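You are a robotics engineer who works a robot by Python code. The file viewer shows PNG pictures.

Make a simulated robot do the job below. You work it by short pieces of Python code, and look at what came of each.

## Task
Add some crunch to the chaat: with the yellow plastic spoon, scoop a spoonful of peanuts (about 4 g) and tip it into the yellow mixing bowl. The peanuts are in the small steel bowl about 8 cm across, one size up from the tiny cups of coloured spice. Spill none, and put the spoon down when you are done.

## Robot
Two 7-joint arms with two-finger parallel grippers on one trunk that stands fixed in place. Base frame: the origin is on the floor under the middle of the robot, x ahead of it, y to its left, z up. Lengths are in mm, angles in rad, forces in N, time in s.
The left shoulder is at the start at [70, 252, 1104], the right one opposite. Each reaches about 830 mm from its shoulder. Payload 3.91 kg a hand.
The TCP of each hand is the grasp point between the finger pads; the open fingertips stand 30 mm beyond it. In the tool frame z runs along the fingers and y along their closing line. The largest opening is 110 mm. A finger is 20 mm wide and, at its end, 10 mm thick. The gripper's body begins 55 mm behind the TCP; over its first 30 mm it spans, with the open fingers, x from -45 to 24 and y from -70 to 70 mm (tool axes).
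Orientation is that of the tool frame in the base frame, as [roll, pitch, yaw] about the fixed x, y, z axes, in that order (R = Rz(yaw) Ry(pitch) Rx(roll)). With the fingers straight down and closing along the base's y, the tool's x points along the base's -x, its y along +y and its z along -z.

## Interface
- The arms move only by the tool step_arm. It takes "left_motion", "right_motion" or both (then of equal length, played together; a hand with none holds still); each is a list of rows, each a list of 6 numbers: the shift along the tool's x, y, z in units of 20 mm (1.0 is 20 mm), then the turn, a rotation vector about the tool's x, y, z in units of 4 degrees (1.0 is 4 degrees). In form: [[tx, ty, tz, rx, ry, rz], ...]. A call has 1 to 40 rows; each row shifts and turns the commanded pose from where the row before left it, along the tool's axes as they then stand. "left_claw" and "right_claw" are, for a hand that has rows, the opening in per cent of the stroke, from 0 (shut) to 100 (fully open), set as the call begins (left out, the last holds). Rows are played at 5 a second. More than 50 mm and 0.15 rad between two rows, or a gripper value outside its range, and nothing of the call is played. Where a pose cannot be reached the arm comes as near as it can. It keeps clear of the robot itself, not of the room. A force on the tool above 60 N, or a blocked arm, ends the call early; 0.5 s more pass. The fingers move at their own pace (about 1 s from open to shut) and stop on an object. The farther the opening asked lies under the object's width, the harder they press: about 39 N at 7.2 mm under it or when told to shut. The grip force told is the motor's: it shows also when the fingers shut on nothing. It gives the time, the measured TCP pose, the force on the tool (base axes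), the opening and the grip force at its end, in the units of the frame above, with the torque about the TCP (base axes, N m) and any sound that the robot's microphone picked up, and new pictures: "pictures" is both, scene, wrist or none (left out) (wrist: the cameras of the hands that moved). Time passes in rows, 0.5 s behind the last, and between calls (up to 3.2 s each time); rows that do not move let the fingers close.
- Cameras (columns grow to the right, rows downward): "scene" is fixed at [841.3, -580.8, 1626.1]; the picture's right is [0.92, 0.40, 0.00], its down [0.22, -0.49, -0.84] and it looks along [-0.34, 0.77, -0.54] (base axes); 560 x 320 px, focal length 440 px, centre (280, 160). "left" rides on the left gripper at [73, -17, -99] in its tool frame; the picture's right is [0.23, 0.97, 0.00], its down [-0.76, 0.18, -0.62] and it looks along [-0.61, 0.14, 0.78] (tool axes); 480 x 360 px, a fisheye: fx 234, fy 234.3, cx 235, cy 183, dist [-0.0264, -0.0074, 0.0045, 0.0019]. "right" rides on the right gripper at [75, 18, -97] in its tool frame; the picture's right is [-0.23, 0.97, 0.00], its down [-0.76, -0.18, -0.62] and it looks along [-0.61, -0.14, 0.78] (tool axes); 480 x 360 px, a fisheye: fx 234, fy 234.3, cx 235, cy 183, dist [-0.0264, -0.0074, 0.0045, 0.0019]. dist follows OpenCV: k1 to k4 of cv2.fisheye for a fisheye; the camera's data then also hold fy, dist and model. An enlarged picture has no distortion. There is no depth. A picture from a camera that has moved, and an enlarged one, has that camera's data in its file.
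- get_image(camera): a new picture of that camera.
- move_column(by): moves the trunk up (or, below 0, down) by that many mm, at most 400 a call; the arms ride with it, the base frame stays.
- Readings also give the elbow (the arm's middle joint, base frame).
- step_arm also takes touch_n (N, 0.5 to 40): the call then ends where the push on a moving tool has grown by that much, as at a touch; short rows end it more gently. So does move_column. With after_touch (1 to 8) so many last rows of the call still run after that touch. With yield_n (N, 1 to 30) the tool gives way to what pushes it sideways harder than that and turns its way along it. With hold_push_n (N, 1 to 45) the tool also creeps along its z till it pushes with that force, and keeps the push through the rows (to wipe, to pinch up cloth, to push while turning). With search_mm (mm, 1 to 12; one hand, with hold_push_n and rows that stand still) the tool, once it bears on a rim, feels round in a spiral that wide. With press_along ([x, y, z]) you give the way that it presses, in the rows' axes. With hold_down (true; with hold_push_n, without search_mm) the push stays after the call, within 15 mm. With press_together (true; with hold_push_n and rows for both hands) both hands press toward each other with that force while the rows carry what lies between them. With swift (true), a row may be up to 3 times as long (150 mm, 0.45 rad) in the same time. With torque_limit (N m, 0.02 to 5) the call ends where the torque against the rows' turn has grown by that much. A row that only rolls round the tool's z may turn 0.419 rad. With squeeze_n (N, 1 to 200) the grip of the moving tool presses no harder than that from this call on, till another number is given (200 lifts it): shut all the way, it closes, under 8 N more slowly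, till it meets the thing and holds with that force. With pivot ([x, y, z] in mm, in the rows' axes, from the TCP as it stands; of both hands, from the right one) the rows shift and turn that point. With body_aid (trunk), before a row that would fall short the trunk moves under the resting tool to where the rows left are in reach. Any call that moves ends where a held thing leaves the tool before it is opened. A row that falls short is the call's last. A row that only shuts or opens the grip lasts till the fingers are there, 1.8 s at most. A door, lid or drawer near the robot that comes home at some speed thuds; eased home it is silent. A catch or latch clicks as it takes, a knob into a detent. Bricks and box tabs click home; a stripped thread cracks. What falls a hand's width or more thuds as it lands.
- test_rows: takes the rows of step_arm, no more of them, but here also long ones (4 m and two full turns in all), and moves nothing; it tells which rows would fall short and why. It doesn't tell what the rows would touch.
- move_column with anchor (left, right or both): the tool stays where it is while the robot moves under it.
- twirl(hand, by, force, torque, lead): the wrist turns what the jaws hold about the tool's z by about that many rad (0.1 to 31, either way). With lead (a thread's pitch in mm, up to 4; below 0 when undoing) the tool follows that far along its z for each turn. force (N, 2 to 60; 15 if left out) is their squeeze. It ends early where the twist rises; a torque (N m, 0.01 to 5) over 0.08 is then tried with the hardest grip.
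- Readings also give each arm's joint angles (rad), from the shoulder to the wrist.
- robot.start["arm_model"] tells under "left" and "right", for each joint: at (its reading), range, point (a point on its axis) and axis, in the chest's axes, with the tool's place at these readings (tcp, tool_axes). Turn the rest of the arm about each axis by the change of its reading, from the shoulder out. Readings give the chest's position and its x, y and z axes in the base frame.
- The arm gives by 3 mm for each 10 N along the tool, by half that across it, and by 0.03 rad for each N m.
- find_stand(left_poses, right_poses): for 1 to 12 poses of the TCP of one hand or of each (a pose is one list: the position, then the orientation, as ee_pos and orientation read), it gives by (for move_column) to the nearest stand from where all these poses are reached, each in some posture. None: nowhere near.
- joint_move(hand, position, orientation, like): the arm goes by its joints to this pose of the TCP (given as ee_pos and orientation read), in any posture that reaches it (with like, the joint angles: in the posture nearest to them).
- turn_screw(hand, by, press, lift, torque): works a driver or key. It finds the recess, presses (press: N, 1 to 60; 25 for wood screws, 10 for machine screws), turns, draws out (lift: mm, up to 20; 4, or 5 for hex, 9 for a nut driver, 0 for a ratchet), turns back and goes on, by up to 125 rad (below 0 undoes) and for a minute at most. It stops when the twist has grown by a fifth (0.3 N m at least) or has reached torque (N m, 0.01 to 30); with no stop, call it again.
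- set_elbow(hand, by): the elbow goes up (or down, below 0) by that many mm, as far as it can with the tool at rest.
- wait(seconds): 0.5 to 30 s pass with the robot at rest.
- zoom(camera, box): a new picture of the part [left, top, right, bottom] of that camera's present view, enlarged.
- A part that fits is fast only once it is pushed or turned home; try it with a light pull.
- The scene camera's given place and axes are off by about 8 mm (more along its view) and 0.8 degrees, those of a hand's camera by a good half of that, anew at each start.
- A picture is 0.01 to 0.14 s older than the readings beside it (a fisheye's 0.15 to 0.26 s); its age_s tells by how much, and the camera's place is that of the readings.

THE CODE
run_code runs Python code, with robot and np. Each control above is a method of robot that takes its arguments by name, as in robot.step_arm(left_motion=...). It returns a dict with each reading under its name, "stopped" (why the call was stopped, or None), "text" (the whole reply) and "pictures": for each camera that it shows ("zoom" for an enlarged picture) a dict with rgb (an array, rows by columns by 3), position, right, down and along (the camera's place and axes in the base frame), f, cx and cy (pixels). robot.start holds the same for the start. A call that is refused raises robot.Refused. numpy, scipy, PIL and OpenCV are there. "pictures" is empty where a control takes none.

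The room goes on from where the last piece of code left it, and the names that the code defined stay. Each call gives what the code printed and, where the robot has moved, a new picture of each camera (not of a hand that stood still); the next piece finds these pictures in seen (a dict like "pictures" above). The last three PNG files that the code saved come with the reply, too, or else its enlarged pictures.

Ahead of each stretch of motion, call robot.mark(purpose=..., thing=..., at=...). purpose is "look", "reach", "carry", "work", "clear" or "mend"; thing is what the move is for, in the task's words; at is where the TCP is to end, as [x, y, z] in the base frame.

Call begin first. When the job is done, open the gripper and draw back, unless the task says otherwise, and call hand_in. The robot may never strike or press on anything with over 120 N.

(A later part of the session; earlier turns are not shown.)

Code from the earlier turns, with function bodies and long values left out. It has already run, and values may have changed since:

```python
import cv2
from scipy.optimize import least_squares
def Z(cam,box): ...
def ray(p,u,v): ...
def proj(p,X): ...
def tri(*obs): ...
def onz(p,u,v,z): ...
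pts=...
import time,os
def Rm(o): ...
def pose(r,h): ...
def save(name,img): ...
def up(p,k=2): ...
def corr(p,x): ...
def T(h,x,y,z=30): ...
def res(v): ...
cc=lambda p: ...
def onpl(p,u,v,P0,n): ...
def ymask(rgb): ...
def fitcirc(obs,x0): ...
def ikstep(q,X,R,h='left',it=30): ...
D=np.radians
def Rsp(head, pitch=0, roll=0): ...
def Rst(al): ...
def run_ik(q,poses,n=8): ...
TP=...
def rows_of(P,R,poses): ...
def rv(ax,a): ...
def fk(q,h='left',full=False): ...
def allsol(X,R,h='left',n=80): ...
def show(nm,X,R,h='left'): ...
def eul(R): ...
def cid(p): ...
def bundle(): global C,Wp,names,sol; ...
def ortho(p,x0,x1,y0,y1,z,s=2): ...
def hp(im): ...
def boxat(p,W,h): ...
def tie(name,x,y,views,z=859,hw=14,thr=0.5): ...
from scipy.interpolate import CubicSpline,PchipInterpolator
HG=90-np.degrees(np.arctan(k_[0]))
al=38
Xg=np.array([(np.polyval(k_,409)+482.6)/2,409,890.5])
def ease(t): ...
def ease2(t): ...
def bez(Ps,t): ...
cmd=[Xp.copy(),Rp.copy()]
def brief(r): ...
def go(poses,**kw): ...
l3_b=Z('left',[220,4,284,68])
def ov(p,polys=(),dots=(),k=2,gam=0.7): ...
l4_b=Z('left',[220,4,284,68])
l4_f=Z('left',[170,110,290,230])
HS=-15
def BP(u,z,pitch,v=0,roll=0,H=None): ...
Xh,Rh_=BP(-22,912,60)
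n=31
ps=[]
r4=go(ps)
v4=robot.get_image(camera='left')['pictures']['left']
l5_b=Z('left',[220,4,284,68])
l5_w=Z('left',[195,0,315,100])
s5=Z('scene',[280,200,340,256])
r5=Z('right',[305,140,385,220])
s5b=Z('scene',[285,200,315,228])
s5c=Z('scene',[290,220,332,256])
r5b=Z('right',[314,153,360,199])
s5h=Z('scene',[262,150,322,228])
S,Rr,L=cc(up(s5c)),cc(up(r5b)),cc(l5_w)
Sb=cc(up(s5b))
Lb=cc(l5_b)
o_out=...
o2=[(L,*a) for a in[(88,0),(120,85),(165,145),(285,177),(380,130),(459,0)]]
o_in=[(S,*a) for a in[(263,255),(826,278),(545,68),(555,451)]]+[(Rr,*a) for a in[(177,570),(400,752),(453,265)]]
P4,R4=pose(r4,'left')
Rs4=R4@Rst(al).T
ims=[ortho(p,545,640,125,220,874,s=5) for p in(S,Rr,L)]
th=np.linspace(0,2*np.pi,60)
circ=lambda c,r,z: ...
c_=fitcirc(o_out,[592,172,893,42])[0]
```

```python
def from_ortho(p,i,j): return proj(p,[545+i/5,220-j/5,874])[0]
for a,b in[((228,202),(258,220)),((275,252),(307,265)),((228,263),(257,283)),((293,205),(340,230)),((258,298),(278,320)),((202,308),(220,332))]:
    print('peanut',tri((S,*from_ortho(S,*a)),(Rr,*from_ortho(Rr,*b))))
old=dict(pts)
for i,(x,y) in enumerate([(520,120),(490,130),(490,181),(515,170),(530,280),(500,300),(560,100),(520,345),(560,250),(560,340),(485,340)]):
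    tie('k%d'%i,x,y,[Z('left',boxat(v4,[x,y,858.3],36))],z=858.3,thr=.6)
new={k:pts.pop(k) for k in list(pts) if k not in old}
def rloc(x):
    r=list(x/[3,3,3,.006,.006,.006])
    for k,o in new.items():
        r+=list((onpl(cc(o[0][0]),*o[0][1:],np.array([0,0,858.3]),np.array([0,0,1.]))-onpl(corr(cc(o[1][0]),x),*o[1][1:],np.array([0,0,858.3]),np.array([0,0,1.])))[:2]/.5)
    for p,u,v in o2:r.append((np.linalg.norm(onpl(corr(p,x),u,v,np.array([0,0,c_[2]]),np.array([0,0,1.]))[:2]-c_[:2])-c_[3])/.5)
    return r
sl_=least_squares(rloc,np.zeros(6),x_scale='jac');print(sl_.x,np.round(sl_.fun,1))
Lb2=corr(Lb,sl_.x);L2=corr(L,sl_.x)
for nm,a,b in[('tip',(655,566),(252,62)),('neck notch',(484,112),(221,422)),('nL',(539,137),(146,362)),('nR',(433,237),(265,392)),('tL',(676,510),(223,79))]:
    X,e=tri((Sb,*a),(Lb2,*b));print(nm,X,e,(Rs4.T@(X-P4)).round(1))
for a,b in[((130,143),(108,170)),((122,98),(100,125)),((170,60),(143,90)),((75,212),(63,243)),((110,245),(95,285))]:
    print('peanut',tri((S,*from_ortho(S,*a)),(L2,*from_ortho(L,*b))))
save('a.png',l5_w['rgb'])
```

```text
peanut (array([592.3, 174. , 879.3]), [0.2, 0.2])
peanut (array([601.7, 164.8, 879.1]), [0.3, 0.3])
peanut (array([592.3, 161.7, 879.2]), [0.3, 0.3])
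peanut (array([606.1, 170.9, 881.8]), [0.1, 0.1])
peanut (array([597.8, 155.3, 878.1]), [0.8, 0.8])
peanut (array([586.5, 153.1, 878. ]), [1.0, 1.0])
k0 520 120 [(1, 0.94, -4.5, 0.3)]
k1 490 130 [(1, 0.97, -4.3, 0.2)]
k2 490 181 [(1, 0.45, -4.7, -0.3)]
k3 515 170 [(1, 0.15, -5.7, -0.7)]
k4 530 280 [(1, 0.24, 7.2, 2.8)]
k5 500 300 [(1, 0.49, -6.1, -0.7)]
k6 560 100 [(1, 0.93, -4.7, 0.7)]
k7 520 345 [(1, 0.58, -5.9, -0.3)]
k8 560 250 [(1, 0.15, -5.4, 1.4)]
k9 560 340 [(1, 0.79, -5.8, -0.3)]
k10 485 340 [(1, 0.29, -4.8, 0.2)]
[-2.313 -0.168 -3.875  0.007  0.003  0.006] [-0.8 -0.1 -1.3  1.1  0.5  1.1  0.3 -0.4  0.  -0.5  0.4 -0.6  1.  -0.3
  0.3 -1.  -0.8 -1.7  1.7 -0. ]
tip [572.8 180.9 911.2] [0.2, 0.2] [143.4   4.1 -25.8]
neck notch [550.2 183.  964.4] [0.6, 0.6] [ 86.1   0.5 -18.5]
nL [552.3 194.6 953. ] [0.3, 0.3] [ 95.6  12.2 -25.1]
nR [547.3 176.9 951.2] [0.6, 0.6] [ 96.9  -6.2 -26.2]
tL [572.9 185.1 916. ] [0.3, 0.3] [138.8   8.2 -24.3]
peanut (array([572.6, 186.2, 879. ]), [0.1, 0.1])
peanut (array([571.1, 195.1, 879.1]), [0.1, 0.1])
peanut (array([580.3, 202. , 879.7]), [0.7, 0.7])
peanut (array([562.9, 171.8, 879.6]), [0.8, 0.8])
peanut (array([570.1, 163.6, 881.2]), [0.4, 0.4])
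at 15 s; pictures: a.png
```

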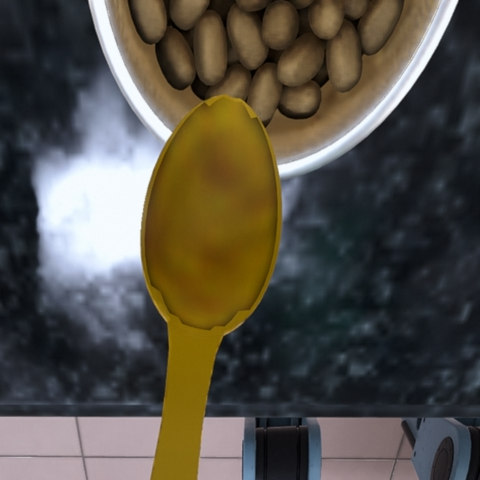

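```python
from scipy import ndimage as ndi
def ym2(rgb):
    a=rgb.astype(float);return ndi.binary_fill_holes(((a[...,1]-a[...,2]*1.9)>18))
def big(m):
    l,n=ndi.label(m);return l==1+np.argmax(ndi.sum(m,l,range(1,n+1)))
ml=big(ym2(l3_b['rgb'])[:,:380]);ms=big(ym2(Sb['rgb']))
cl=max(cv2.findContours(big(ym2(l4_b['rgb'])[:,:380]).astype(np.uint8),cv2.RETR_EXTERNAL,cv2.CHAIN_APPROX_NONE)[0],key=len)[:,0]+.5
cl=cl[cl[:,1]<400][::12]
sd=ndi.distance_transform_edt(~ms)-ndi.distance_transform_edt(ms)
Rc=cmd[1]@Rst(al).T
def rim(x):
    n=Rc@np.array([-x[1],-x[2],1.]);P0=cmd[0]+Rc@[116,3,x[0]]
    return np.array([onpl(Lb2,u,v,P0,n) for u,v in cl])
def rr(x):
    uv=proj(Sb,rim(x))-.5;return np.r_[ndi.map_coordinates(sd,[uv[:,1],uv[:,0]],order=1)/9.5,x[2]*30]
s_=least_squares(rr,[-25,0,0],loss='soft_l1',f_scale=.4,diff_step=1e-3,x_scale=[1,.03,.03]);print(s_.x,np.abs(s_.fun).max())
RIM=(rim(s_.x)-cmd[0])@Rc;print(RIM[::3].round(1))
im=Sb['rgb'].copy();cv2.polylines(im,[proj(Sb,rim(s_.x)).round().astype(np.int32)],True,(255,0,0),1);save('a.png',im)
sc=S['f']/((np.array([592,180,879])-S['position'])@S['along']);print('px/mm',sc,[np.round(np.array(a)/sc,1) for a in[(94,60),(98,60),(98,60),(97,56),(100,58)]])
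```

```text
[-23.734   0.009   0.013] 1.5097435677309945
[[141.7   5.  -23.5]
 [138.2   9.9 -23.4]
 [132.3  13.8 -23.4]
 [126.2  16.2 -23.5]
 [120.5  17.5 -23.5]
 [115.   18.2 -23.5]
 [109.6  18.3 -23.6]
 [104.5  17.7 -23.7]
 [ 99.5  16.3 -23.7]
 [ 94.7  14.6 -23.8]
 [ 90.3  11.1 -23.9]
 [ 99.8 -12.  -24.1]
 [105.7 -13.5 -24. ]
 [111.3 -13.9 -24. ]
 [116.7 -13.7 -23.9]
 [122.  -12.9 -23.9]
 [127.  -11.3 -23.8]
 [131.9  -9.3 -23.7]
 [135.2  -5.5 -23.7]
 [139.6  -2.1 -23.6]
 [141.7   2.7 -23.5]]
px/mm 7.237266631791224 [array([13. ,  8.3]), array([13.5,  8.3]), array([13.5,  8.3]), array([13.4,  7.7]), array([13.8,  8. ])]
at 15 s; pictures: a.png
```

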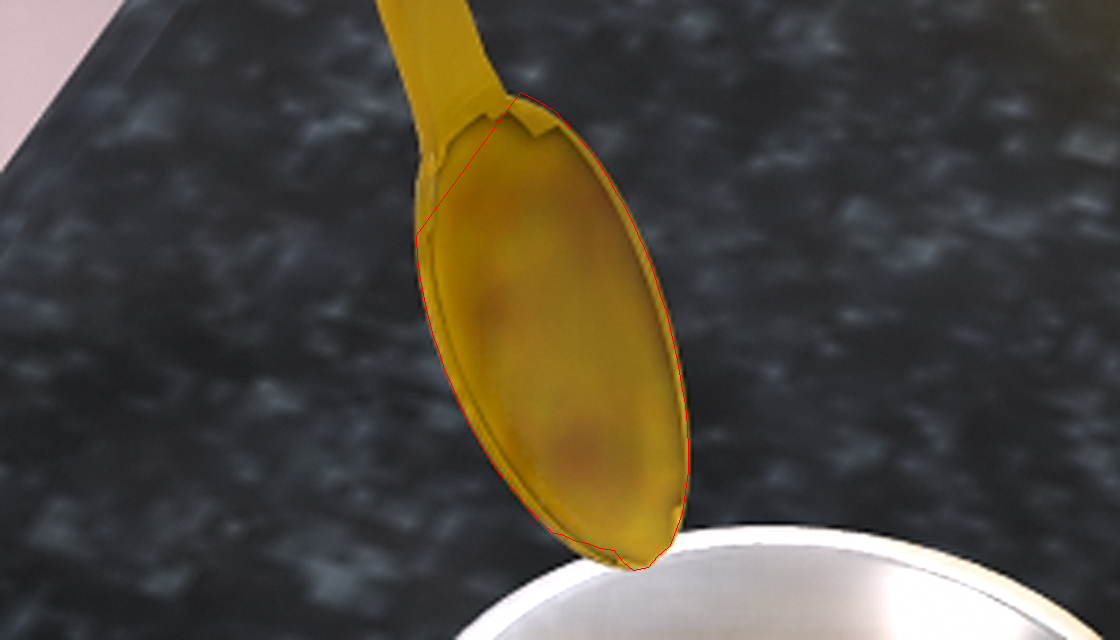

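```python
from scipy.spatial import cKDTree
# spoon mid-surface, origin at tip, x forward
def spoon_pts(dep=7.3,pw=1.0):
    a,rho=np.meshgrid(np.linspace(0,2*np.pi,400),np.linspace(0,1,80))
    cx,sy=np.cos(a)*rho,np.sin(a)*rho
    x=-27.3+27*cx;y=15.5*sy*(1-.1*cx);z=-.7-dep*(1-rho**2.4)
    P=np.stack([x,y,z],-1).reshape(-1,3)
    hx,hy,hz=np.meshgrid(np.arange(-100,-54,.4),np.arange(-4.8,4.9,.4),[-.7,-1.7,-2.7])
    return np.vstack([P,np.stack([hx,hy,hz+np.interp(hx,[-110,-85,-54],[7,5,0])],-1).reshape(-1,3)])
SP=spoon_pts();g0=np.array([-90,-24,-16.]);gs=.5;gn=(200,97,60)
G=np.stack(np.meshgrid(*[g0[i]+gs*np.arange(gn[i]) for i in range(3)],indexing='ij'),-1)
dd,ii=cKDTree(SP).query(G.reshape(-1,3));GN=((G.reshape(-1,3)-SP[ii])/np.maximum(dd,1e-6)[:,None]).reshape(*gn,3);GD=dd.reshape(gn)-.8
def cr(a,b): return np.stack([a[:,1]*b[:,2]-a[:,2]*b[:,1],a[:,2]*b[:,0]-a[:,0]*b[:,2],a[:,0]*b[:,1]-a[:,1]*b[:,0]],1)
dot=lambda a,b:np.einsum('ij,ij->i',a,b)
def bowl_sdf(p): # floor z=0, rim 34.5; distance to the wall from inside
    r=np.hypot(p[:,0],p[:,1])+1e-9;z=p[:,2];rc=10.
    w=34.0+0.12*z;qx=r-(w-rc);qz=rc-z
    mx,mz=np.maximum(qx,0),np.maximum(qz,0);l=np.hypot(mx,mz)+1e-9
    d=rc-l;nr=-mx/l;nz=mz/l+0.12*mx/l
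    top=z>34.5;er=r-np.clip(r,38.1,42.5);ez=z-34.5;l2=np.hypot(er,ez)+1e-9
    d=np.where(top,l2,d);nr=np.where(top,er/l2,nr);nz=np.where(top,ez/l2,nz)
    out=(~top)&(r>42);d=np.where(out,z,d);nr=np.where(out,0,nr);nz=np.where(out,1,nz)
    n=np.stack([nr*p[:,0]/r,nr*p[:,1]/r,nz],1);return d,n/(np.linalg.norm(n,axis=1)[:,None]+1e-9)
def dem(state,traj,Tend,mu=.45,dt=3e-4,k=2.5e5):
    x,a=state[0].copy(),state[1].copy();N=len(x);v=np.zeros((N+1,3));w=np.zeros((N+1,3));r=3.95;hl=2.7;m=.52;I=m*11
    Hs=np.zeros((N*N+5*N,3));c=.5*np.sqrt(k*m);ar=np.arange(N);i2=np.r_[ar,ar];i3=np.r_[ar,ar,ar];log=[];Facc=np.zeros(3)
    for s in range(int(Tend/dt)):
        if s%20==0:
            pr=cKDTree(x).query_pairs(14.2,output_type='ndarray');pi,pj=pr.T
            if traj: Pa,Ra=traj(s*dt);Pb,Rb=traj((s+20)*dt);Vs=(Pb-Pa)/(20*dt);Rd=(Rb-Ra)/(20*dt)
        d=x[pi]-x[pj];ai,aj=a[pi],a[pj];b=dot(ai,aj);di,dj=dot(ai,d),dot(aj,d)
        si=np.clip((b*dj-di)/(1.002-b*b),-hl,hl);sj=np.clip(dj+b*si,-hl,hl);si=np.clip(b*sj-di,-hl,hl)
        e=d+ai*si[:,None]-aj*sj[:,None];l=np.sqrt(dot(e,e));q=np.nonzero(l<2*r)[0];n=e[q]/l[q,None]
        CI=[pi[q]];CJ=[pj[q]];CN=[n];CO=[2*r-l[q]];RI=[ai[q]*si[q,None]-r*n];RJ=[aj[q]*sj[q,None]+r*n];ID=[pi[q]*N+pj[q]];VE=[0*n]
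        if s%20==0: kp=l<2*r+1.5;pi,pj=pi[kp],pj[kp]
        off=np.vstack([a*hl,-a*hl,0*a]);p=x[i3]+off
        db,nb=bowl_sdf(p[:2*N]);q=np.nonzero(db<r)[0];n=nb[q]
        CI.append(i2[q]);CJ.append(q*0+N);CN.append(n);CO.append(r-db[q]);RI.append(off[q]-r*n);RJ.append(0*n);ID.append(N*N+q);VE.append(0*n);ns=0
        if traj:
            Ps=Pa+Vs*(s%20)*dt;Rs=Ra+Rd*(s%20)*dt;pl=(p-Ps)@Rs;g=np.clip(np.rint((pl-g0)/gs).astype(int),0,np.array(gn)-1)
            nl=GN[g[:,0],g[:,1],g[:,2]];ds=GD[g[:,0],g[:,1],g[:,2]]+dot(nl,pl-(g0+g*gs));q=np.nonzero((ds<r)&(pl[:,0]>-90))[0];n=nl[q]@Rs.T;ns=len(q)
            CI.append(i3[q]);CJ.append(q*0+N);CN.append(n);CO.append(r-ds[q]);RI.append(off[q]-r*n);RJ.append(0*n);ID.append(N*N+2*N+q);VE.append(Vs+pl[q]@Rd.T)
        CI,CJ,CN,CO,RI,RJ,ID,VE=[np.concatenate(z) for z in(CI,CJ,CN,CO,RI,RJ,ID,VE)]
        vr=v[CI]+cr(w[CI],RI)-v[CJ]-cr(w[CJ],RJ)-VE;vn=dot(vr,CN);vt=vr-vn[:,None]*CN
        fn=np.maximum(k*CO-c*vn,0);h=Hs[ID];h=h-dot(h,CN)[:,None]*CN+vt*dt
        ft=-.4*k*h-.2*c*vt;sc_=np.minimum(1,mu*fn/(np.sqrt(dot(ft,ft))+1e-9))[:,None];ft*=sc_;Hs[ID]=h*sc_
        F=fn[:,None]*CN+ft;A6=np.vstack([np.hstack([F,cr(RI,F)]),-np.hstack([F,cr(RJ,F)])]);ix=np.r_[CI,CJ]
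        tot=np.bincount((ix[:,None]*6+np.arange(6)).ravel(),A6.ravel(),6*(N+1)).reshape(-1,6)[:N]
        v[:N]+=dt*tot[:,:3]/m;v[:N,2]-=9810*dt;w[:N]+=dt*tot[:,3:]/I;w*=1-8*dt
        x+=dt*v[:N];a+=dt*cr(w[:N],a);a/=np.sqrt(dot(a,a))[:,None]
        if ns:Facc+=F[-ns:].sum(0)
        if s%200==199:log.append(np.r_[s*dt,-Facc/200/1e6,x[:,2].max()]);Facc*=0
    return (x,a),np.array(log)
def mkpile(N,seed):
    g=np.random.default_rng(seed);X=[]
    while len(X)<N:
        p=np.r_[g.uniform(-27,27,2),g.uniform(10,170)]
        if np.hypot(*p[:2])<27 and all(np.linalg.norm(p-q)>12 for q in X):X.append(p)
    a=g.normal(size=(N,3));a/=np.linalg.norm(a,axis=1)[:,None]
    return dem((np.array(X),a),None,.8,mu=.25)[0]
t0=time.time();pile=mkpile(78,0);print(time.time()-t0,np.sort(pile[0][:,2])[-35:].round(),np.hypot(*pile[0][:,:2].T).max())
```

```text
0.8814117908477783 [ 6.  7.  7.  7.  7.  7.  7.  8.  9.  9. 10. 10. 10. 10. 10. 11. 11. 11.
 11. 11. 11. 11. 11. 12. 12. 12. 12. 12. 13. 13. 14. 14. 15. 16. 17.] 686.3183155768214
at 15 s; pictures: none, as the robot has not moved
```

```python
def mkpile(N,seed):
    g=np.random.default_rng(seed);X=np.zeros((0,3));A=np.zeros((0,3))
    while len(X)<N:
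        z=(X[:,2].max() if len(X) else 0)+9;new=[]
        for _ in range(300):
            p=np.r_[g.uniform(-28,28,2),z]
            if np.hypot(*p[:2])<28 and all(np.linalg.norm(p-q)>13 for q in new) and len(X)+len(new)<N:new.append(p)
        a=g.normal(size=(len(new),3))*[1,1,.1];a/=np.linalg.norm(a,axis=1)[:,None]
        X,A=dem((np.vstack([X,new]),np.vstack([A,a])),None,.25,mu=.3)[0]
        k=np.hypot(*X[:,:2].T)<38;X,A=X[k],A[k]
    return dem((X,A),None,.3,mu=.3)[0]
piles=[mkpile(86,s) for s in range(4)]
for p in piles:print(np.sort(p[0][:,2])[-32::3].round())
def spR(pitch,roll=0): return rv([0,1,0],D(pitch))@rv([1,0,0],D(roll))
def mktraj(K):
    K=np.array(K,float);f=PchipInterpolator(K[:,0],K[:,1:])
    def tr(t):
        u,z,p=f(min(t,K[-1,0]))[:3];return np.array([u,0,z]),spR(p)
    return tr,K[-1,0]
SPs=SP[::7]
def clear(K):
    tr,T=mktraj(K);return np.array([bowl_sdf(SPs@tr(t)[1].T+tr(t)[0])[0].min()-.8 for t in np.arange(0,T,.4)]).round(1)
def trial(K,mus=(.35,.6),ps=(0,1)):
    tr,T=mktraj(K);out=[]
    for mu in mus:
        for i in ps:
            (x,a),lg=dem(piles[i],tr,T+.2,mu=mu);P,R=tr(T);pl=(x-P)@R
            on=(pl[:,2]>-6)&(x[:,2]>36);out.append((int(on.sum()),int(((np.hypot(*x[:,:2].T)>42)&~on).sum()),round(float(np.abs(lg[:,1]).max()),1),round(float(lg[:,3].max()),1)))
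    return out
KA=[[0,-17,32,66],[1.6,-11,6,64],[2.8,5,4,47],[4.0,23,8,27],[5.0,31,24,9],[6.0,30,46,-3]]
print(clear(KA));t0=time.time();print(trial(KA),time.time()-t0)
```

```text
[13. 14. 15. 15. 16. 17. 18. 19. 19. 19. 21.]
[13. 14. 15. 16. 16. 17. 18. 19. 19. 20. 23.]
[13. 13. 14. 15. 16. 17. 17. 18. 18. 20. 23.]
[13. 14. 15. 15. 16. 17. 18. 18. 19. 20. 21.]
[ 9.2  6.4  3.8  3.   3.7  4.1  3.3  3.   3.4  4.8  2.4  0.1 -0.5 -0.2
  2.1]
[(9, 0, 0.4, 1.1), (9, 0, 0.4, 1.4), (10, 0, 0.6, 2.8), (11, 2, 0.7, 2.1)] 39.322665214538574
at 15 s; pictures: none, as the robot has not moved
```

```python
piles=[mkpile(94,s) for s in range(10,16)]
for p in piles:print(np.sort(p[0][:,2])[-32::3].round())
def trial(K,mus=(.35,.6),ps=(0,1)):
    tr,T=mktraj(K);out=[]
    for mu in mus:
        for i in ps:
            (x,a),lg=dem(piles[i],tr,T+.2,mu=mu);P,R=tr(T);pl=(x-P)@R
            on=(pl[:,2]>-6)&(x[:,2]>36);sp=(np.hypot(*x[:,:2].T)>40)&~on
            out.append((int(on.sum()),np.degrees(np.arctan2(x[sp,1],x[sp,0])).round().tolist(),round(float(np.abs(lg[:,1]).max()),1),round(float(lg[:,3].max()),1),round(float(lg[lg[:,3].argmax(),0]),1)))
    return out
KB=[[0,-19,32,66],[1.6,-10,9,62],[2.8,6,7,45],[4.0,22,10,28],[5.0,26,26,14],[6.0,26,48,2]]
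KC=[[0,-19,32,66],[1.4,-11,13,60],[2.6,6,11,42],[3.8,23,13,25],[4.8,26,28,12],[5.8,26,48,2]]
for K in(KB,KC):print(clear(K));print(trial(K,ps=(0,1,2)))
```

```text
[15. 16. 17. 17. 17. 18. 18. 20. 21. 22. 25.]
[15. 16. 17. 17. 18. 18. 19. 20. 21. 23. 23.]
[15. 16. 17. 17. 17. 18. 19. 19. 20. 23. 25.]
[16. 17. 17. 17. 18. 19. 19. 20. 22. 23. 23.]
[16. 16. 17. 17. 18. 18. 19. 20. 21. 22. 25.]
[15. 15. 16. 17. 18. 18. 19. 20. 21. 22. 25.]
[9.2 5.7 3.8 3.5 4.4 5.7 6.3 5.9 6.2 6.7 4.5 3.3 4.5 6.  9. ]
[(8, [], 0.3, 0.5, 2.8), (8, [], 0.3, 0.7, 1.1), (8, [], 0.4, 0.8, 1.3), (8, [], 0.8, 1.2, 1.5), (11, [], 0.8, 1.7, 1.2), (7, [], 0.7, 1.9, 1.9)]
[ 9.2  5.9  4.1  3.7  4.5  5.5  6.3  7.4  7.3  5.9  3.   3.2  4.9  7.2
 11.1]
[(7, [], 0.4, 0.3, 2.0), (6, [], 0.3, 0.6, 1.1), (7, [], 0.5, 0.3, 1.1), (6, [], 0.6, 0.5, 1.9), (6, [], 0.6, 1.2, 1.1), (6, [], 0.9, 0.8, 3.1)]
at 15 s; pictures: none, as the robot has not moved
```

```python
tcp_s=-np.array([142.5,3.3,-24.5]);PB=np.array([592,172.1]);Z0=860
tp=cmd[0]-Rc@tcp_s;u0,v0,z0=Rsp(HS).T@(tp-np.r_[PB,Z0]);print(u0,v0,z0)
K1=np.array([[0,u0,z0,60,v0],[1.0,-19,32,65,0],[2.6,-10,9,62,0],[3.8,6,7,45,0]])
def kposes(K,dt=.2):
    f=PchipInterpolator(K[:,0],K[:,1:]);return [BP(a[0],Z0+a[1],a[2],a[3]) for a in f(np.arange(dt,K[-1,0]+1e-6,dt))]
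ps=kposes(K1)
t_=robot.test_rows(left_motion=rows_of(*cmd,ps+[BP(22,870,28),BP(26,886,14),BP(26,908,0)]));print(t_['text'])
def look():
    a=Z('scene',[280,205,344,260]);b=Z('left',[200,0,304,84]);c=Z('right',[308,147,368,207])
    save('a.png',ov(a,[circ(PB,42.5,893.6)],[cmd[0]-cmd[1]@Rst(al).T@tcp_s],gam=.8));save('b.png',np.clip((np.hstack([b['rgb'],c['rgb']])/255.)**.75*255,0,255));return a,b,c
if t_['text'].startswith('every'):
    robot.mark(purpose='work',thing='peanuts',at=BP(26,908,0)[0].round().tolist())
    r5_=go(ps,touch_n=5);lk1=look()
```

```text
-20.537516478243614 3.203407417371103 52.5672990153131
every row is in reach
t 19.3 stop None P [514.9 189.4 985.8] err [-1.4  0.4  0.7] [-0.003  0.002 -0.002] F [0.5, 0.2, 0.3] M [0.0, -0.01, -0.01] w 12.6 39.2 
 q [2.426, 0.621, -1.838, 1.649, 1.922, -1.58, -2.428] elb [342.3, 419.5, 1193.4] chest [52.3, 0.1, 1113.5]
["left joints allow a turn about the tool's z of: [0.524, -5.76]"]
at 20 s; pictures: scene, left, a.png, b.png
```

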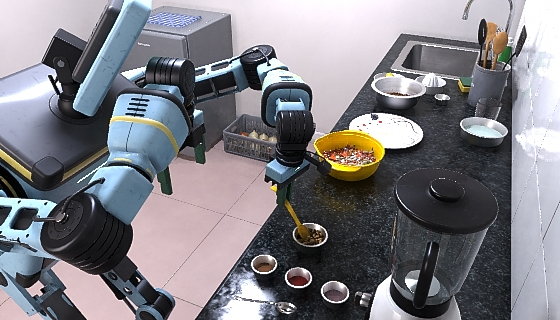

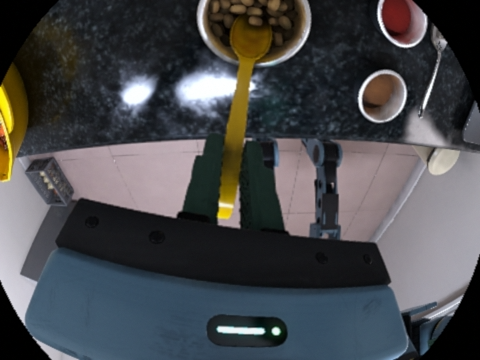

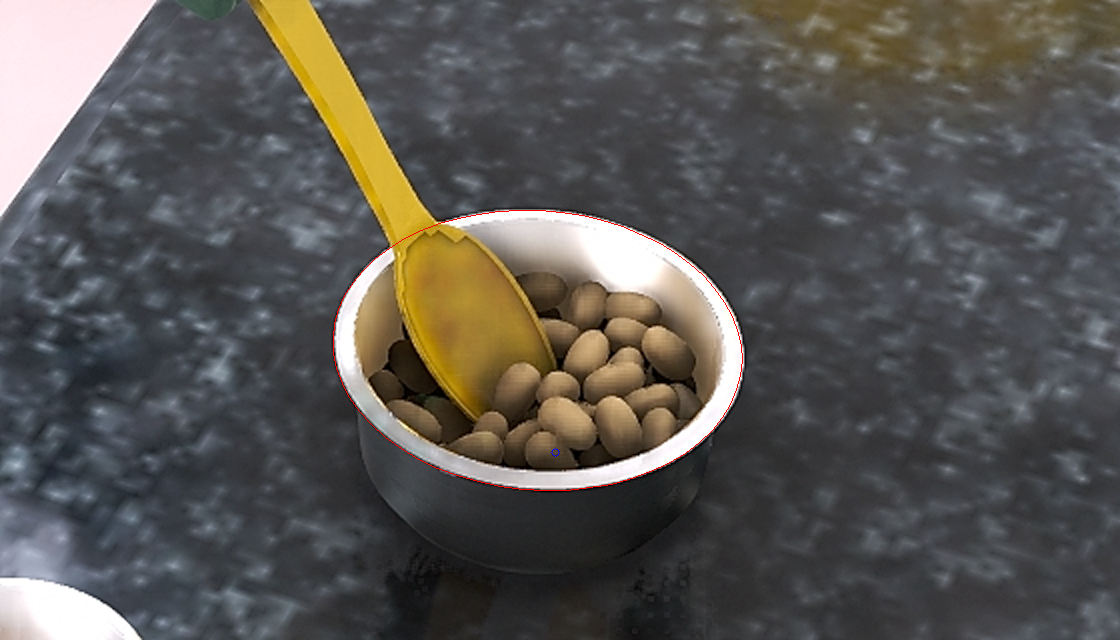

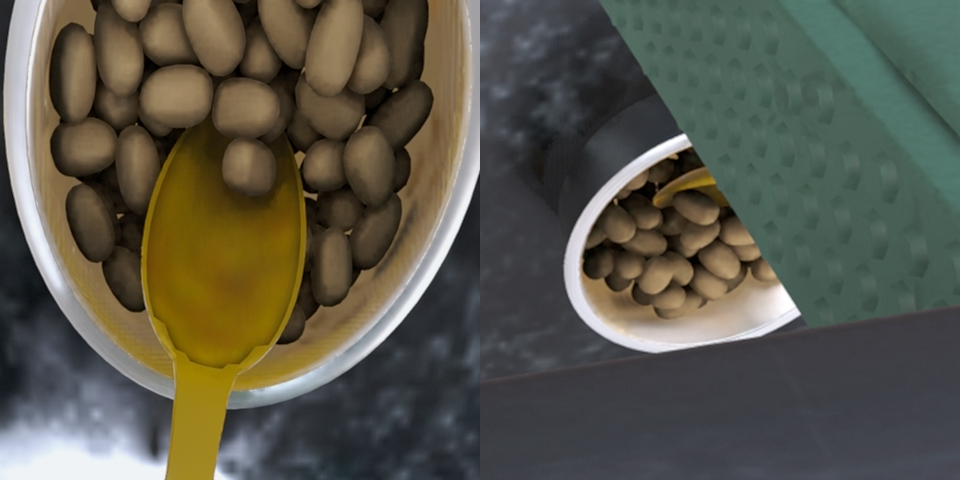

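```python
def rimW(): return RIM@(cmd[1]@Rst(al).T).T+cmd[0]
im=ov(lk1[0],[rimW()],gam=.8)
tr,T=mktraj(KB);ims=[]
def render(x,a,P,R,p):
    q=cc(p);im=np.full(p['rgb'].shape,70,np.uint8);Rh=Rsp(HS);W=lambda y:y@Rh.T+np.r_[PB,Z0]
    items=[(np.linalg.norm(W(xi)-q['position'])-2,0,xi,ai) for xi,ai in zip(x,a)]+[(np.linalg.norm(W(s)-q['position']),1,s,None) for s in SP[::11]@R.T+P]
    k=q['f']/1070
    for d,t,xi,ai in sorted(items,key=lambda z:-z[0]):
        if t:cv2.circle(im,tuple(int(v) for v in proj(q,W(xi))[0]),2,(220,180,0),-1)
        else:
            e=[tuple(int(v) for v in u) for u in proj(q,W(np.array([xi+2.7*ai,xi-2.7*ai])))]
            cv2.line(im,*e,(40,30,20),int(7.9*k)+1);cv2.line(im,*e,(190,150,100),int(7.9*k)-2)
    cv2.polylines(im,[proj(q,circ(PB,40.3,894)).round().astype(np.int32)],True,(255,255,255),7)
    return im
mid=[]
for i in range(4):
    (x,a),lg=dem(piles[i],tr,2.8,mu=(.25,.5)[i%2]);mid.append((x,a));ims.append(render(x,a,*tr(2.8),lk1[0])[:,140:420])
save('a.png',np.vstack([im,np.hstack(ims)]))
```

```text
at 20 s; pictures: a.png
```

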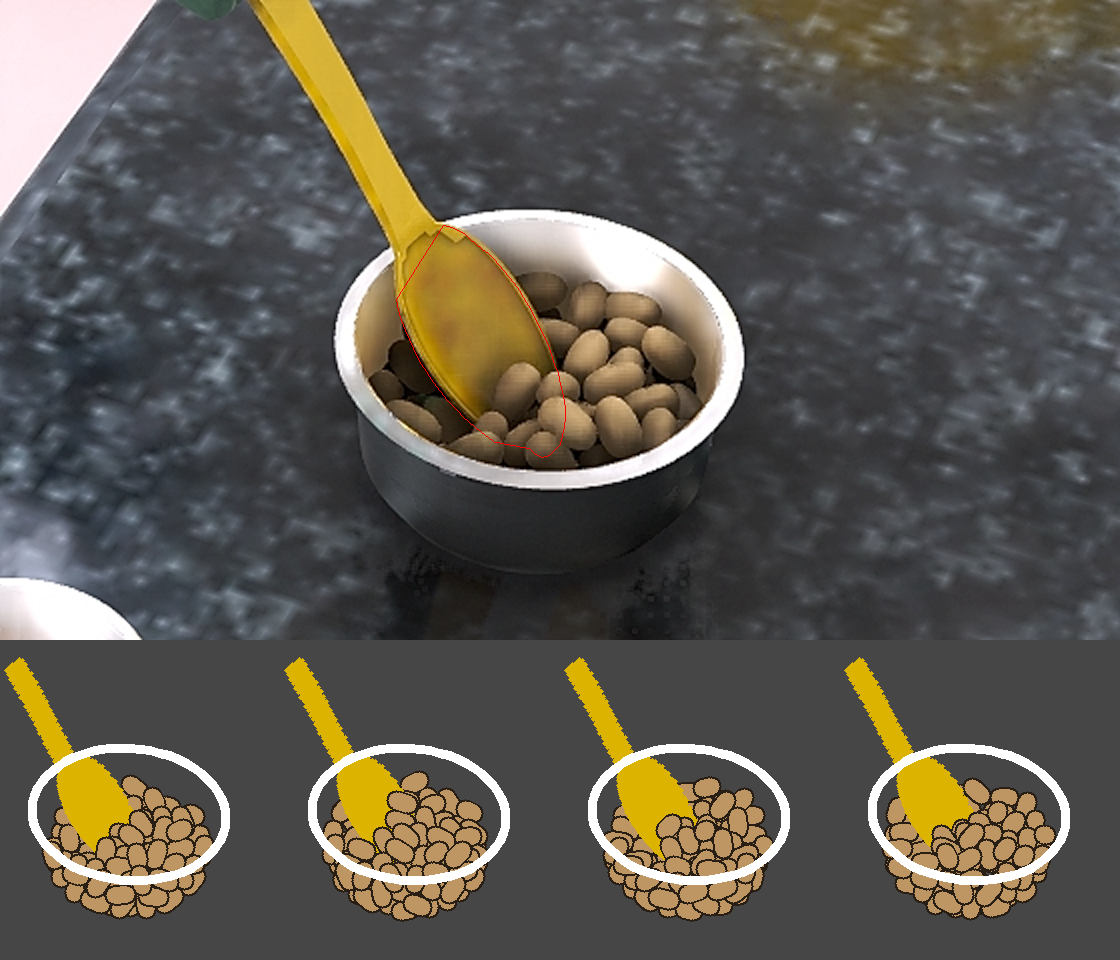

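```python
piles=[mkpile(84,s) for s in range(20,26)];mus=[.25,.4,.55]*2
mid=[dem(piles[i],tr,2.8,mu=mus[i])[0] for i in range(6)]
save('a.png',np.hstack([render(*m_,*tr(2.8),lk1[0])[:,160:400] for m_ in mid]))
def cont(K):
    t2,T=mktraj(K);out=[]
    for m_,mu in zip(mid,mus):
        (x,a),lg=dem(m_,t2,T+.2,mu=mu);P,R=t2(T);pl=(x-P)@R
        on=(pl[:,2]>-6)&(x[:,2]>36);sp=(np.hypot(*x[:,:2].T)>40)&~on
        out.append((int(on.sum()),int(sp.sum()),round(float(np.abs(lg[:,1]).max()),1),round(float(lg[:,3].max()),1)))
    return out
K2B=[[0,6,7,45],[1.2,22,10,28],[2.2,26,26,14],[3.2,26,48,2]]
K2D=[[0,6,7,45],[.7,16,6.5,35],[1.5,27,10,24],[2.4,30,23,13],[3.5,27,48,0]]
for K in(K2B,K2D):print(clear(K),cont(K))
```

```text
[5.9 6.2 7.  4.5 3.3 4.5 6.  9. ] [(6, 0, 0.1, 0.2), (7, 0, 0.4, 0.2), (8, 0, 0.4, 0.3), (7, 0, 0.2, 0.2), (9, 0, 0.2, 0.1), (9, 1, 0.4, 0.7)]
[5.9 5.4 4.9 4.2 2.3 1.9 2.9 4.6 8. ] [(9, 0, 0.3, 0.3), (9, 0, 0.5, 0.2), (9, 0, 0.9, 0.7), (10, 0, 0.2, 0.3), (11, 0, 0.4, 0.4), (8, 1, 0.5, 1.3)]
at 20 s; pictures: a.png
```

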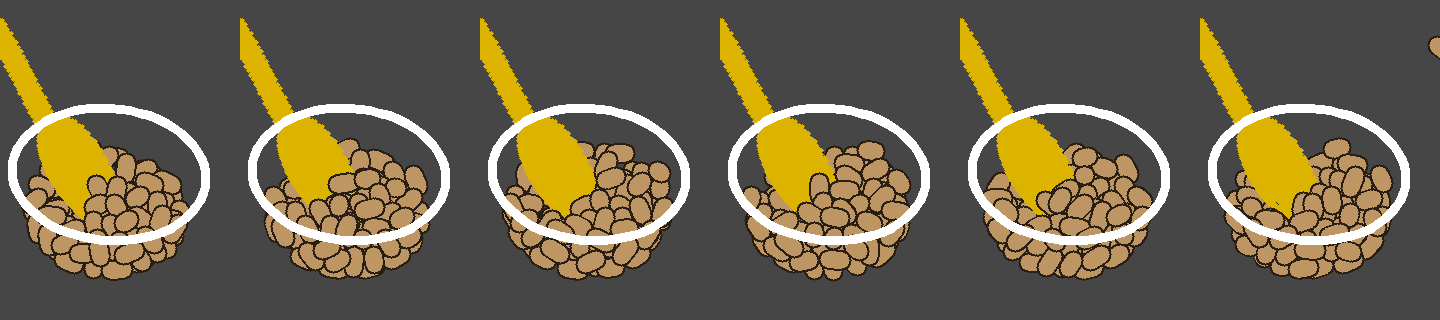

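```python
K2=np.array([[0,6,7,45,0],[.8,16,6.8,35,0],[1.8,26,10.5,25,0]])
r6=go(kposes(K2),touch_n=4);lk2=look()
save('a.png',ov(lk2[0],[rimW(),circ(PB,42.5,893.6)],gam=.8))
```

```text
t 25.2 stop None P [500.3 192.9 953.8] err [-1.2 -0.   0.9] [-0.002  0.001 -0.001] F [-0.5, 0.8, -0.5] M [0.01, 0.02, -0.01] w 12.6 38.9 
 q [2.423, 0.803, -1.88, 2.009, 1.576, -1.279, -2.206] elb [312.0, 472.9, 1179.7] chest [52.6, -0.1, 1113.7]
["left joints allow a turn about the tool's z of: [0.698, -5.236]"]
at 26 s; pictures: scene, left, b.png, a.png
```

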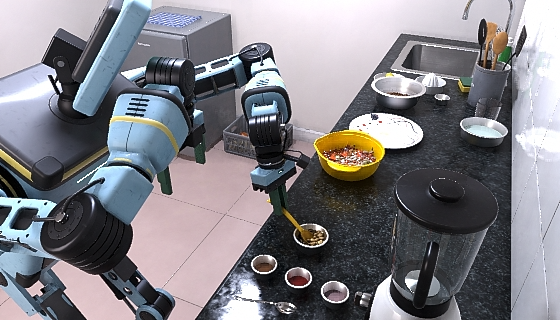

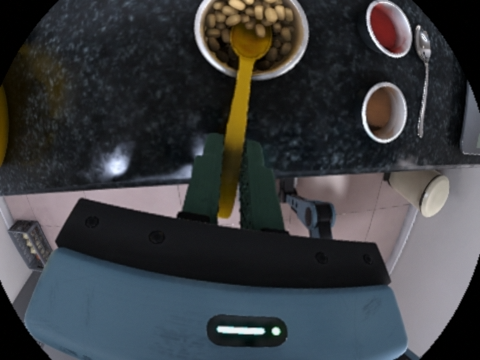

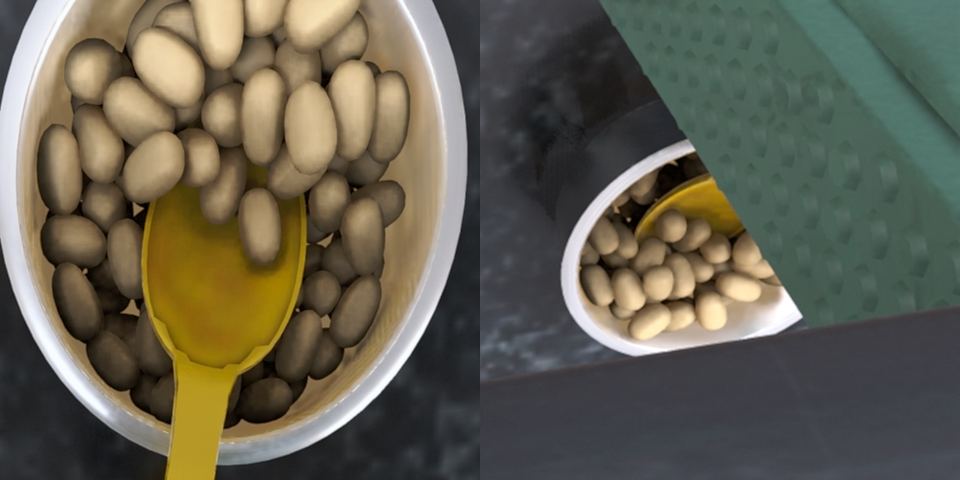

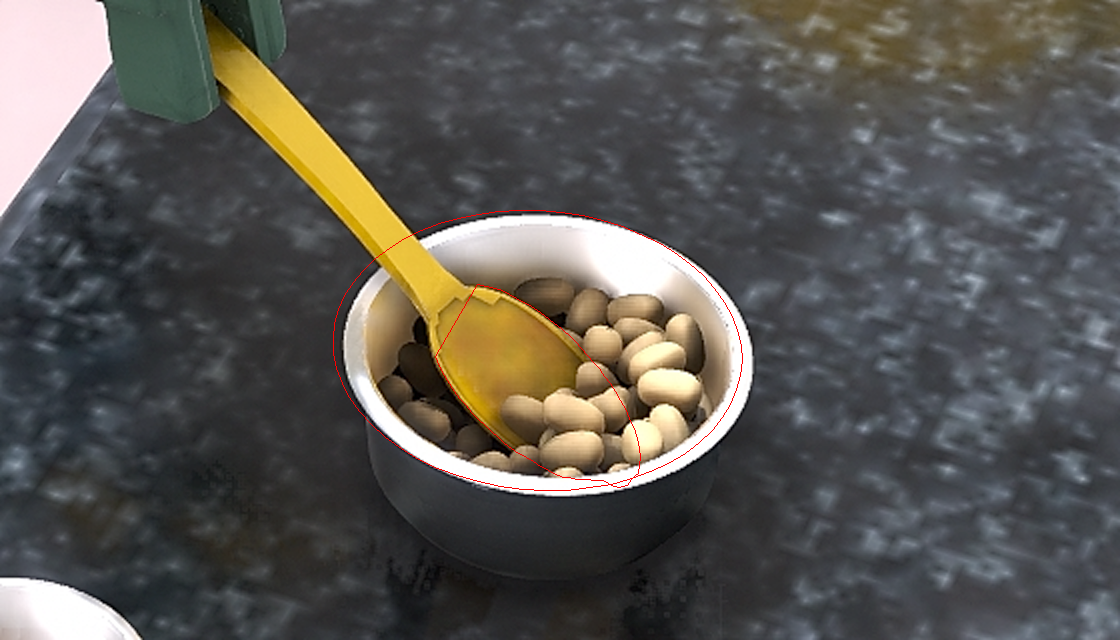

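```python
S,Lq,Rq=cc(up(lk2[0])),cc(lk2[1]),cc(lk2[2]);Rh=Rsp(HS)
o_=[(S,343,345),(S,753,365),(S,545,214),(S,555,495)]
cb=least_squares(lambda x:[np.linalg.norm(onz(p,u,v,893.6)[:2]-x)-42.5 for p,u,v in o_],PB).x;print(cb,Rh.T@np.r_[cb-PB,0])
for a,b in[((668,388),(231,310)),((643,440),(170,322)),((657,360),(258,287)),((668,425),(200,315)),((571,450),(177,282)),((573,412),(201,275)),((528,416),(192,226)),((602,343),(268,252))]:
    X,e=tri((S,*a),(Rq,*b));print((Rh.T@(X-np.r_[cb,Z0])).round(1),e)
```

```text
[594.51  171.768] [2.511 0.329 0.   ]
[24.5  8.3 30.9] [0.4, 0.4]
[29.6 -8.4 31.4] [0.7, 0.7]
[17.  14.9 29.2] [0.8, 0.8]
[29.2  1.6 28.1] [0.5, 0.5]
[ 16.3 -11.5  26.2] [2.4, 2.4]
[11.9 -5.8 29. ] [1.4, 1.4]
[ 1.  -7.7 21. ] [0.2, 0.2]
[ 4.4 13.4 28.1] [0.3, 0.3]
at 26 s; pictures: none, as the robot has not moved
```

```python
K3=np.array([[0,26,10.5,25,0],[.4,26.2,12,23.9,0],[1.2,27,18,19.3,.1],[2.2,27.5,26,12.8,.3],[3.2,27.5,35,6,.3],[4.0,27.5,40,2.5,.3]])
r7=go(kposes(K3),touch_n=4);lk3=look()
save('a.png',ov(lk3[0],[rimW(),circ(cb,42.5,893.6)],gam=.8))
```

```text
t 33.4 stop None P [481.1 198.4 929.2] err [-0.2 -0.3 -1.5] [-0.003 -0.001  0.002] F [-0.4, -0.1, -0.1] M [0.01, 0.0, -0.03] w 12.6 39.6 
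 q [2.33, 0.981, -1.918, 2.342, 0.965, -1.126, -1.866] elb [276.1, 513.4, 1146.6] chest [52.7, -0.2, 1113.7]
["left joints allow a turn about the tool's z of: [1.396, -5.76]"]
at 34 s; pictures: scene, left, b.png, a.png
```

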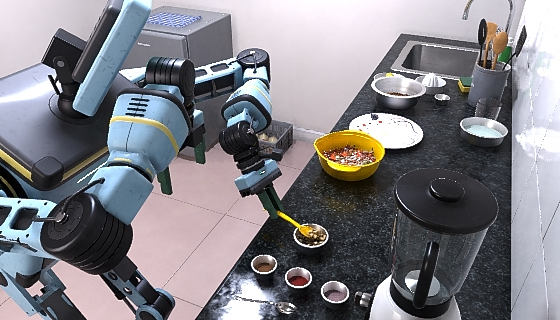

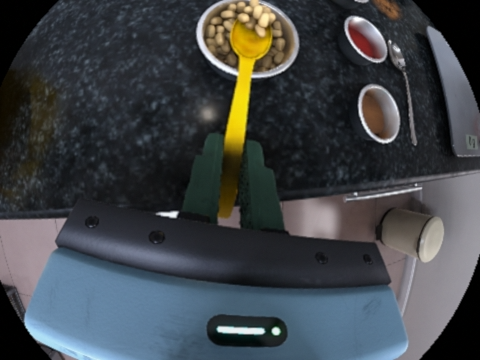

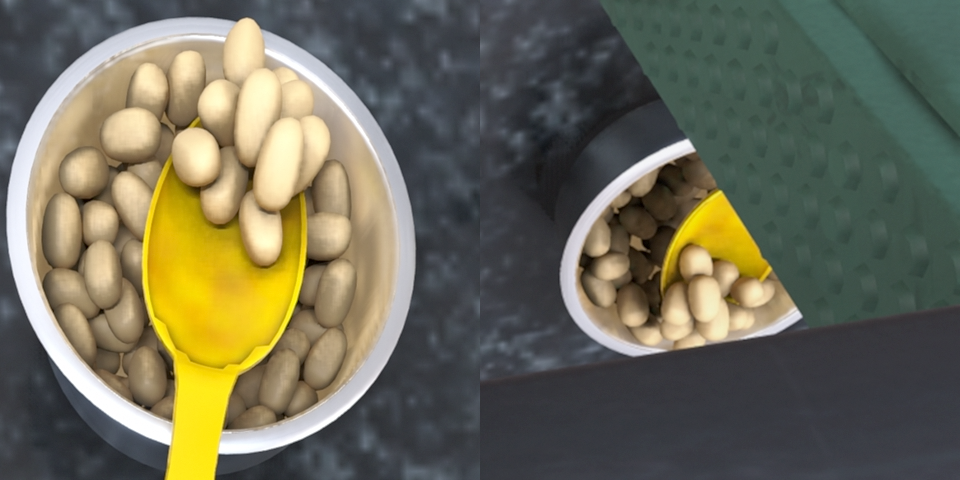

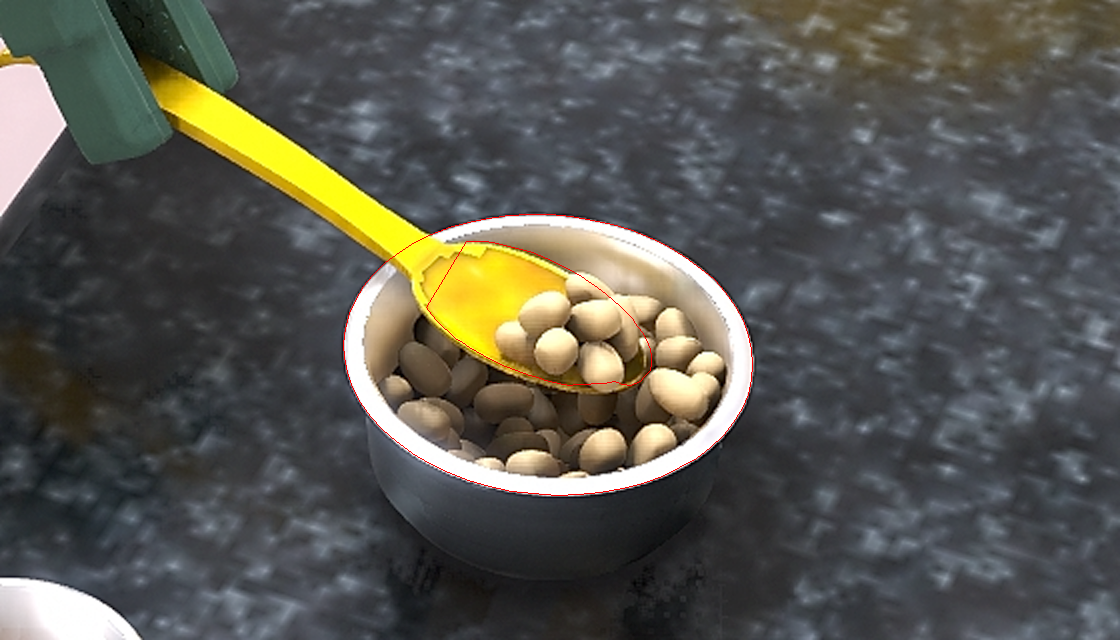

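```python
za=Z('scene',[298,220,330,244]);zb=Z('left',[226,0,286,56]);zc=Z('right',[326,172,356,196])
save('a.png',up(za)['rgb']);save('b.png',up(zb)['rgb']);save('c.png',up(zc)['rgb'])
```

```text
at 37 s; pictures: a.png, b.png, c.png
```

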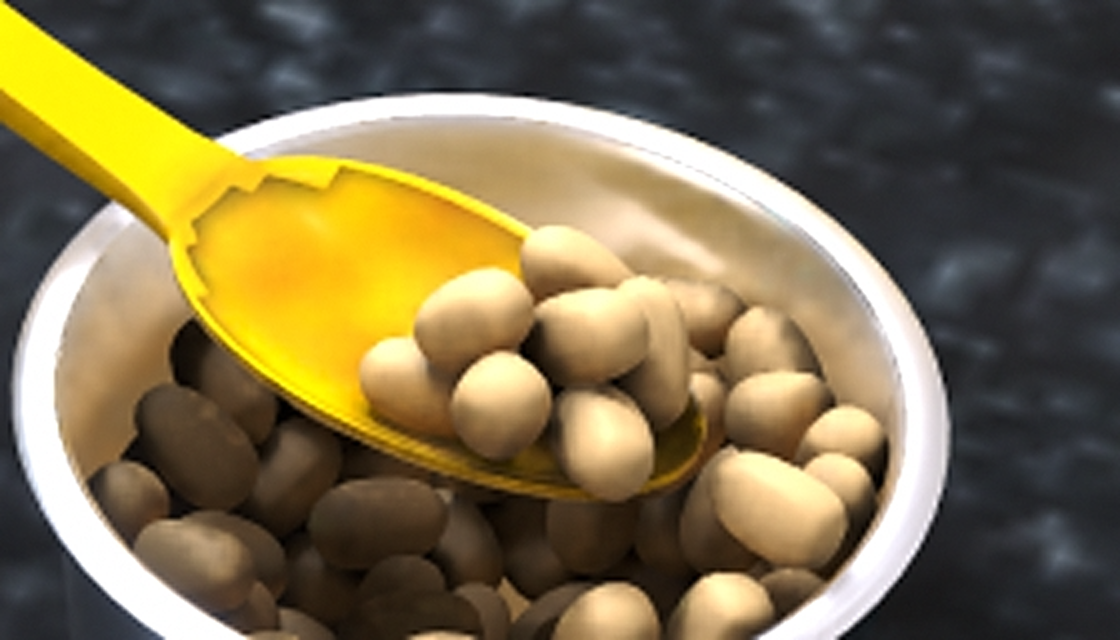

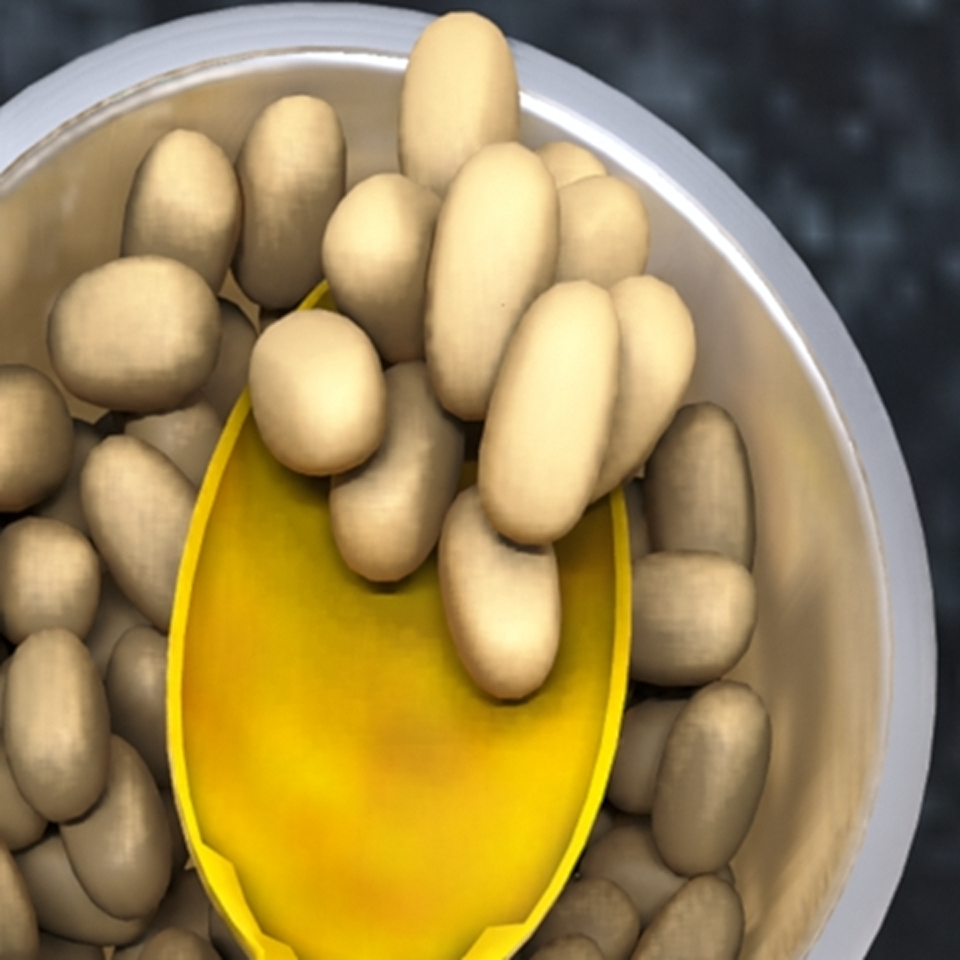

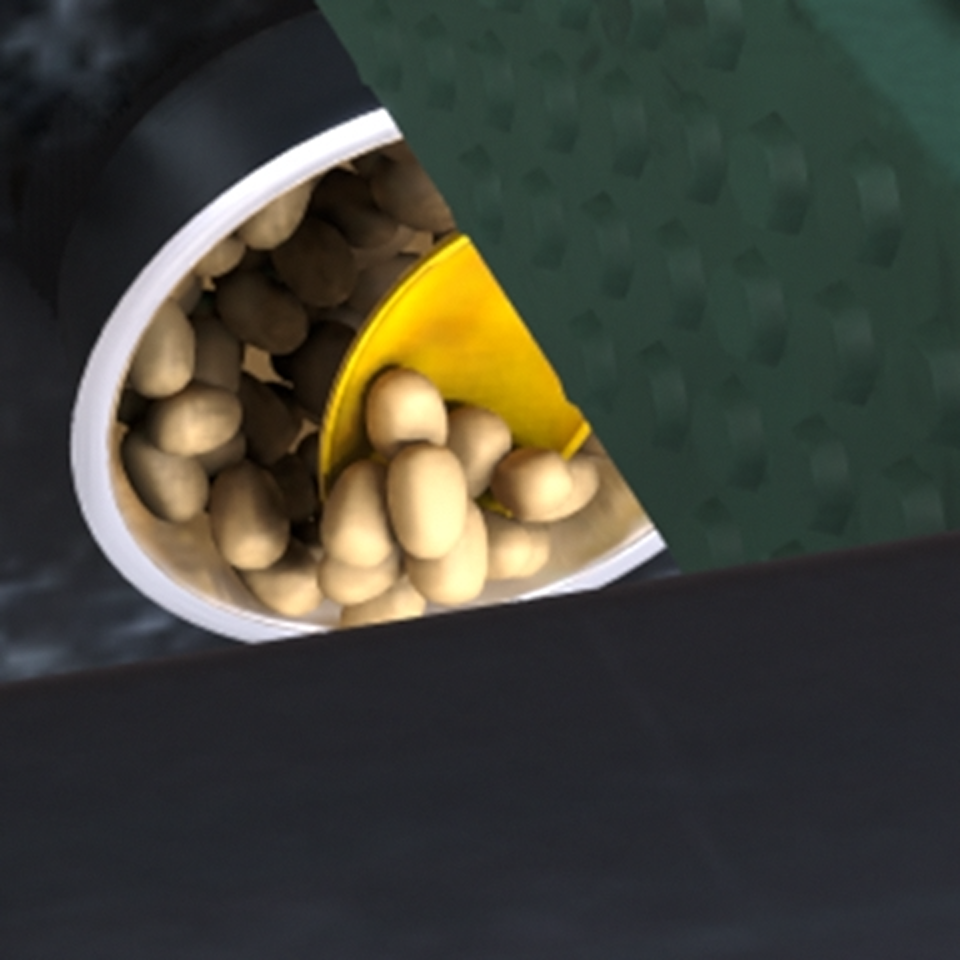

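```python
Sa,Lz,Rz=cc(up(za)),cc(up(zb)),cc(up(zc));Rs_=cmd[1]@Rst(al).T
obs={'A':((570,262),(318,390),(533,485)),'C':((412,385),(500,594),(406,412)),'E':((590,335),(490,280),(445,550)),'F':((474,320),(550,410),(427,500)),'G':((502,405),(632,385),(358,515)),'H':((603,442),(590,245),(360,570))}
for k,(a,b,c) in obs.items():
    X,e=tri((Sa,*a),(Rz,*c));X2,e2=tri((Sa,*a),(Lz,*b));print(k,(Rs_.T@(X-cmd[0])+tcp_s).round(1),e,(Rs_.T@(X2-cmd[0])+tcp_s).round(1),e2)
X,e=tri((Sa,655,350),(Lz,390,265));print('D',(Rs_.T@(X-cmd[0])+tcp_s).round(1),e)
X,e=tri((Sa,778,510),(Lz,458,115));print('far',(Rs_.T@(X-cmd[0])+tcp_s).round(1),e)
X,e=tri((Sa,328,188),(Lz,231,860));print('nL',(Rs_.T@(X-cmd[0])+tcp_s).round(1),e)
Y=lambda x,y,z,H,p,ro=0:TP('',[x,y,z],H,p,ro)[1:]
for H in(15,30,45):
    print(H,robot.test_rows(left_motion=rows_of(*cmd,[BP(27,860+58,-14),Y(620,260,965,-5,-8),Y(615,400,975,H*.6,-8),Y(605,540,965,H,-6),Y(595,535,925,H,20),Y(585,533,922,H,55)]))['text'])
```

```text
A [-21.    6.4   6.7] [0.8, 0.8] [-22.2   6.8   5.6] [1.4, 1.4]
C [-26.4  -8.7   0. ] [0.2, 0.2] [-27.1  -8.7  -0.9] [0.6, 0.6]
E [-13.   -2.    9.1] [0.5, 0.5] [-14.   -2.5   8.2] [1.7, 1.7]
F [-21.5  -7.7  10. ] [0.3, 0.3] [-22.3  -8.    9.2] [1.2, 1.2]
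G [-15.4 -11.9   6.1] [0.6, 0.6] [-16.  -13.1   6.3] [1.8, 1.8]
H [-6.3 -8.6  5.4] [0.3, 0.3] [-7.  -9.2  4.9] [1.3, 1.3]
D [-10.9   3.8   3.8] [1.8, 1.8]
far [ 5.9  0.5 -2.3] [1.4, 1.4]
nL [-48.7   6.6  -1.5] [1.4, 1.4]
15 every row is in reach
30 every row is in reach
45 every row is in reach
at 41 s; pictures: scene
```

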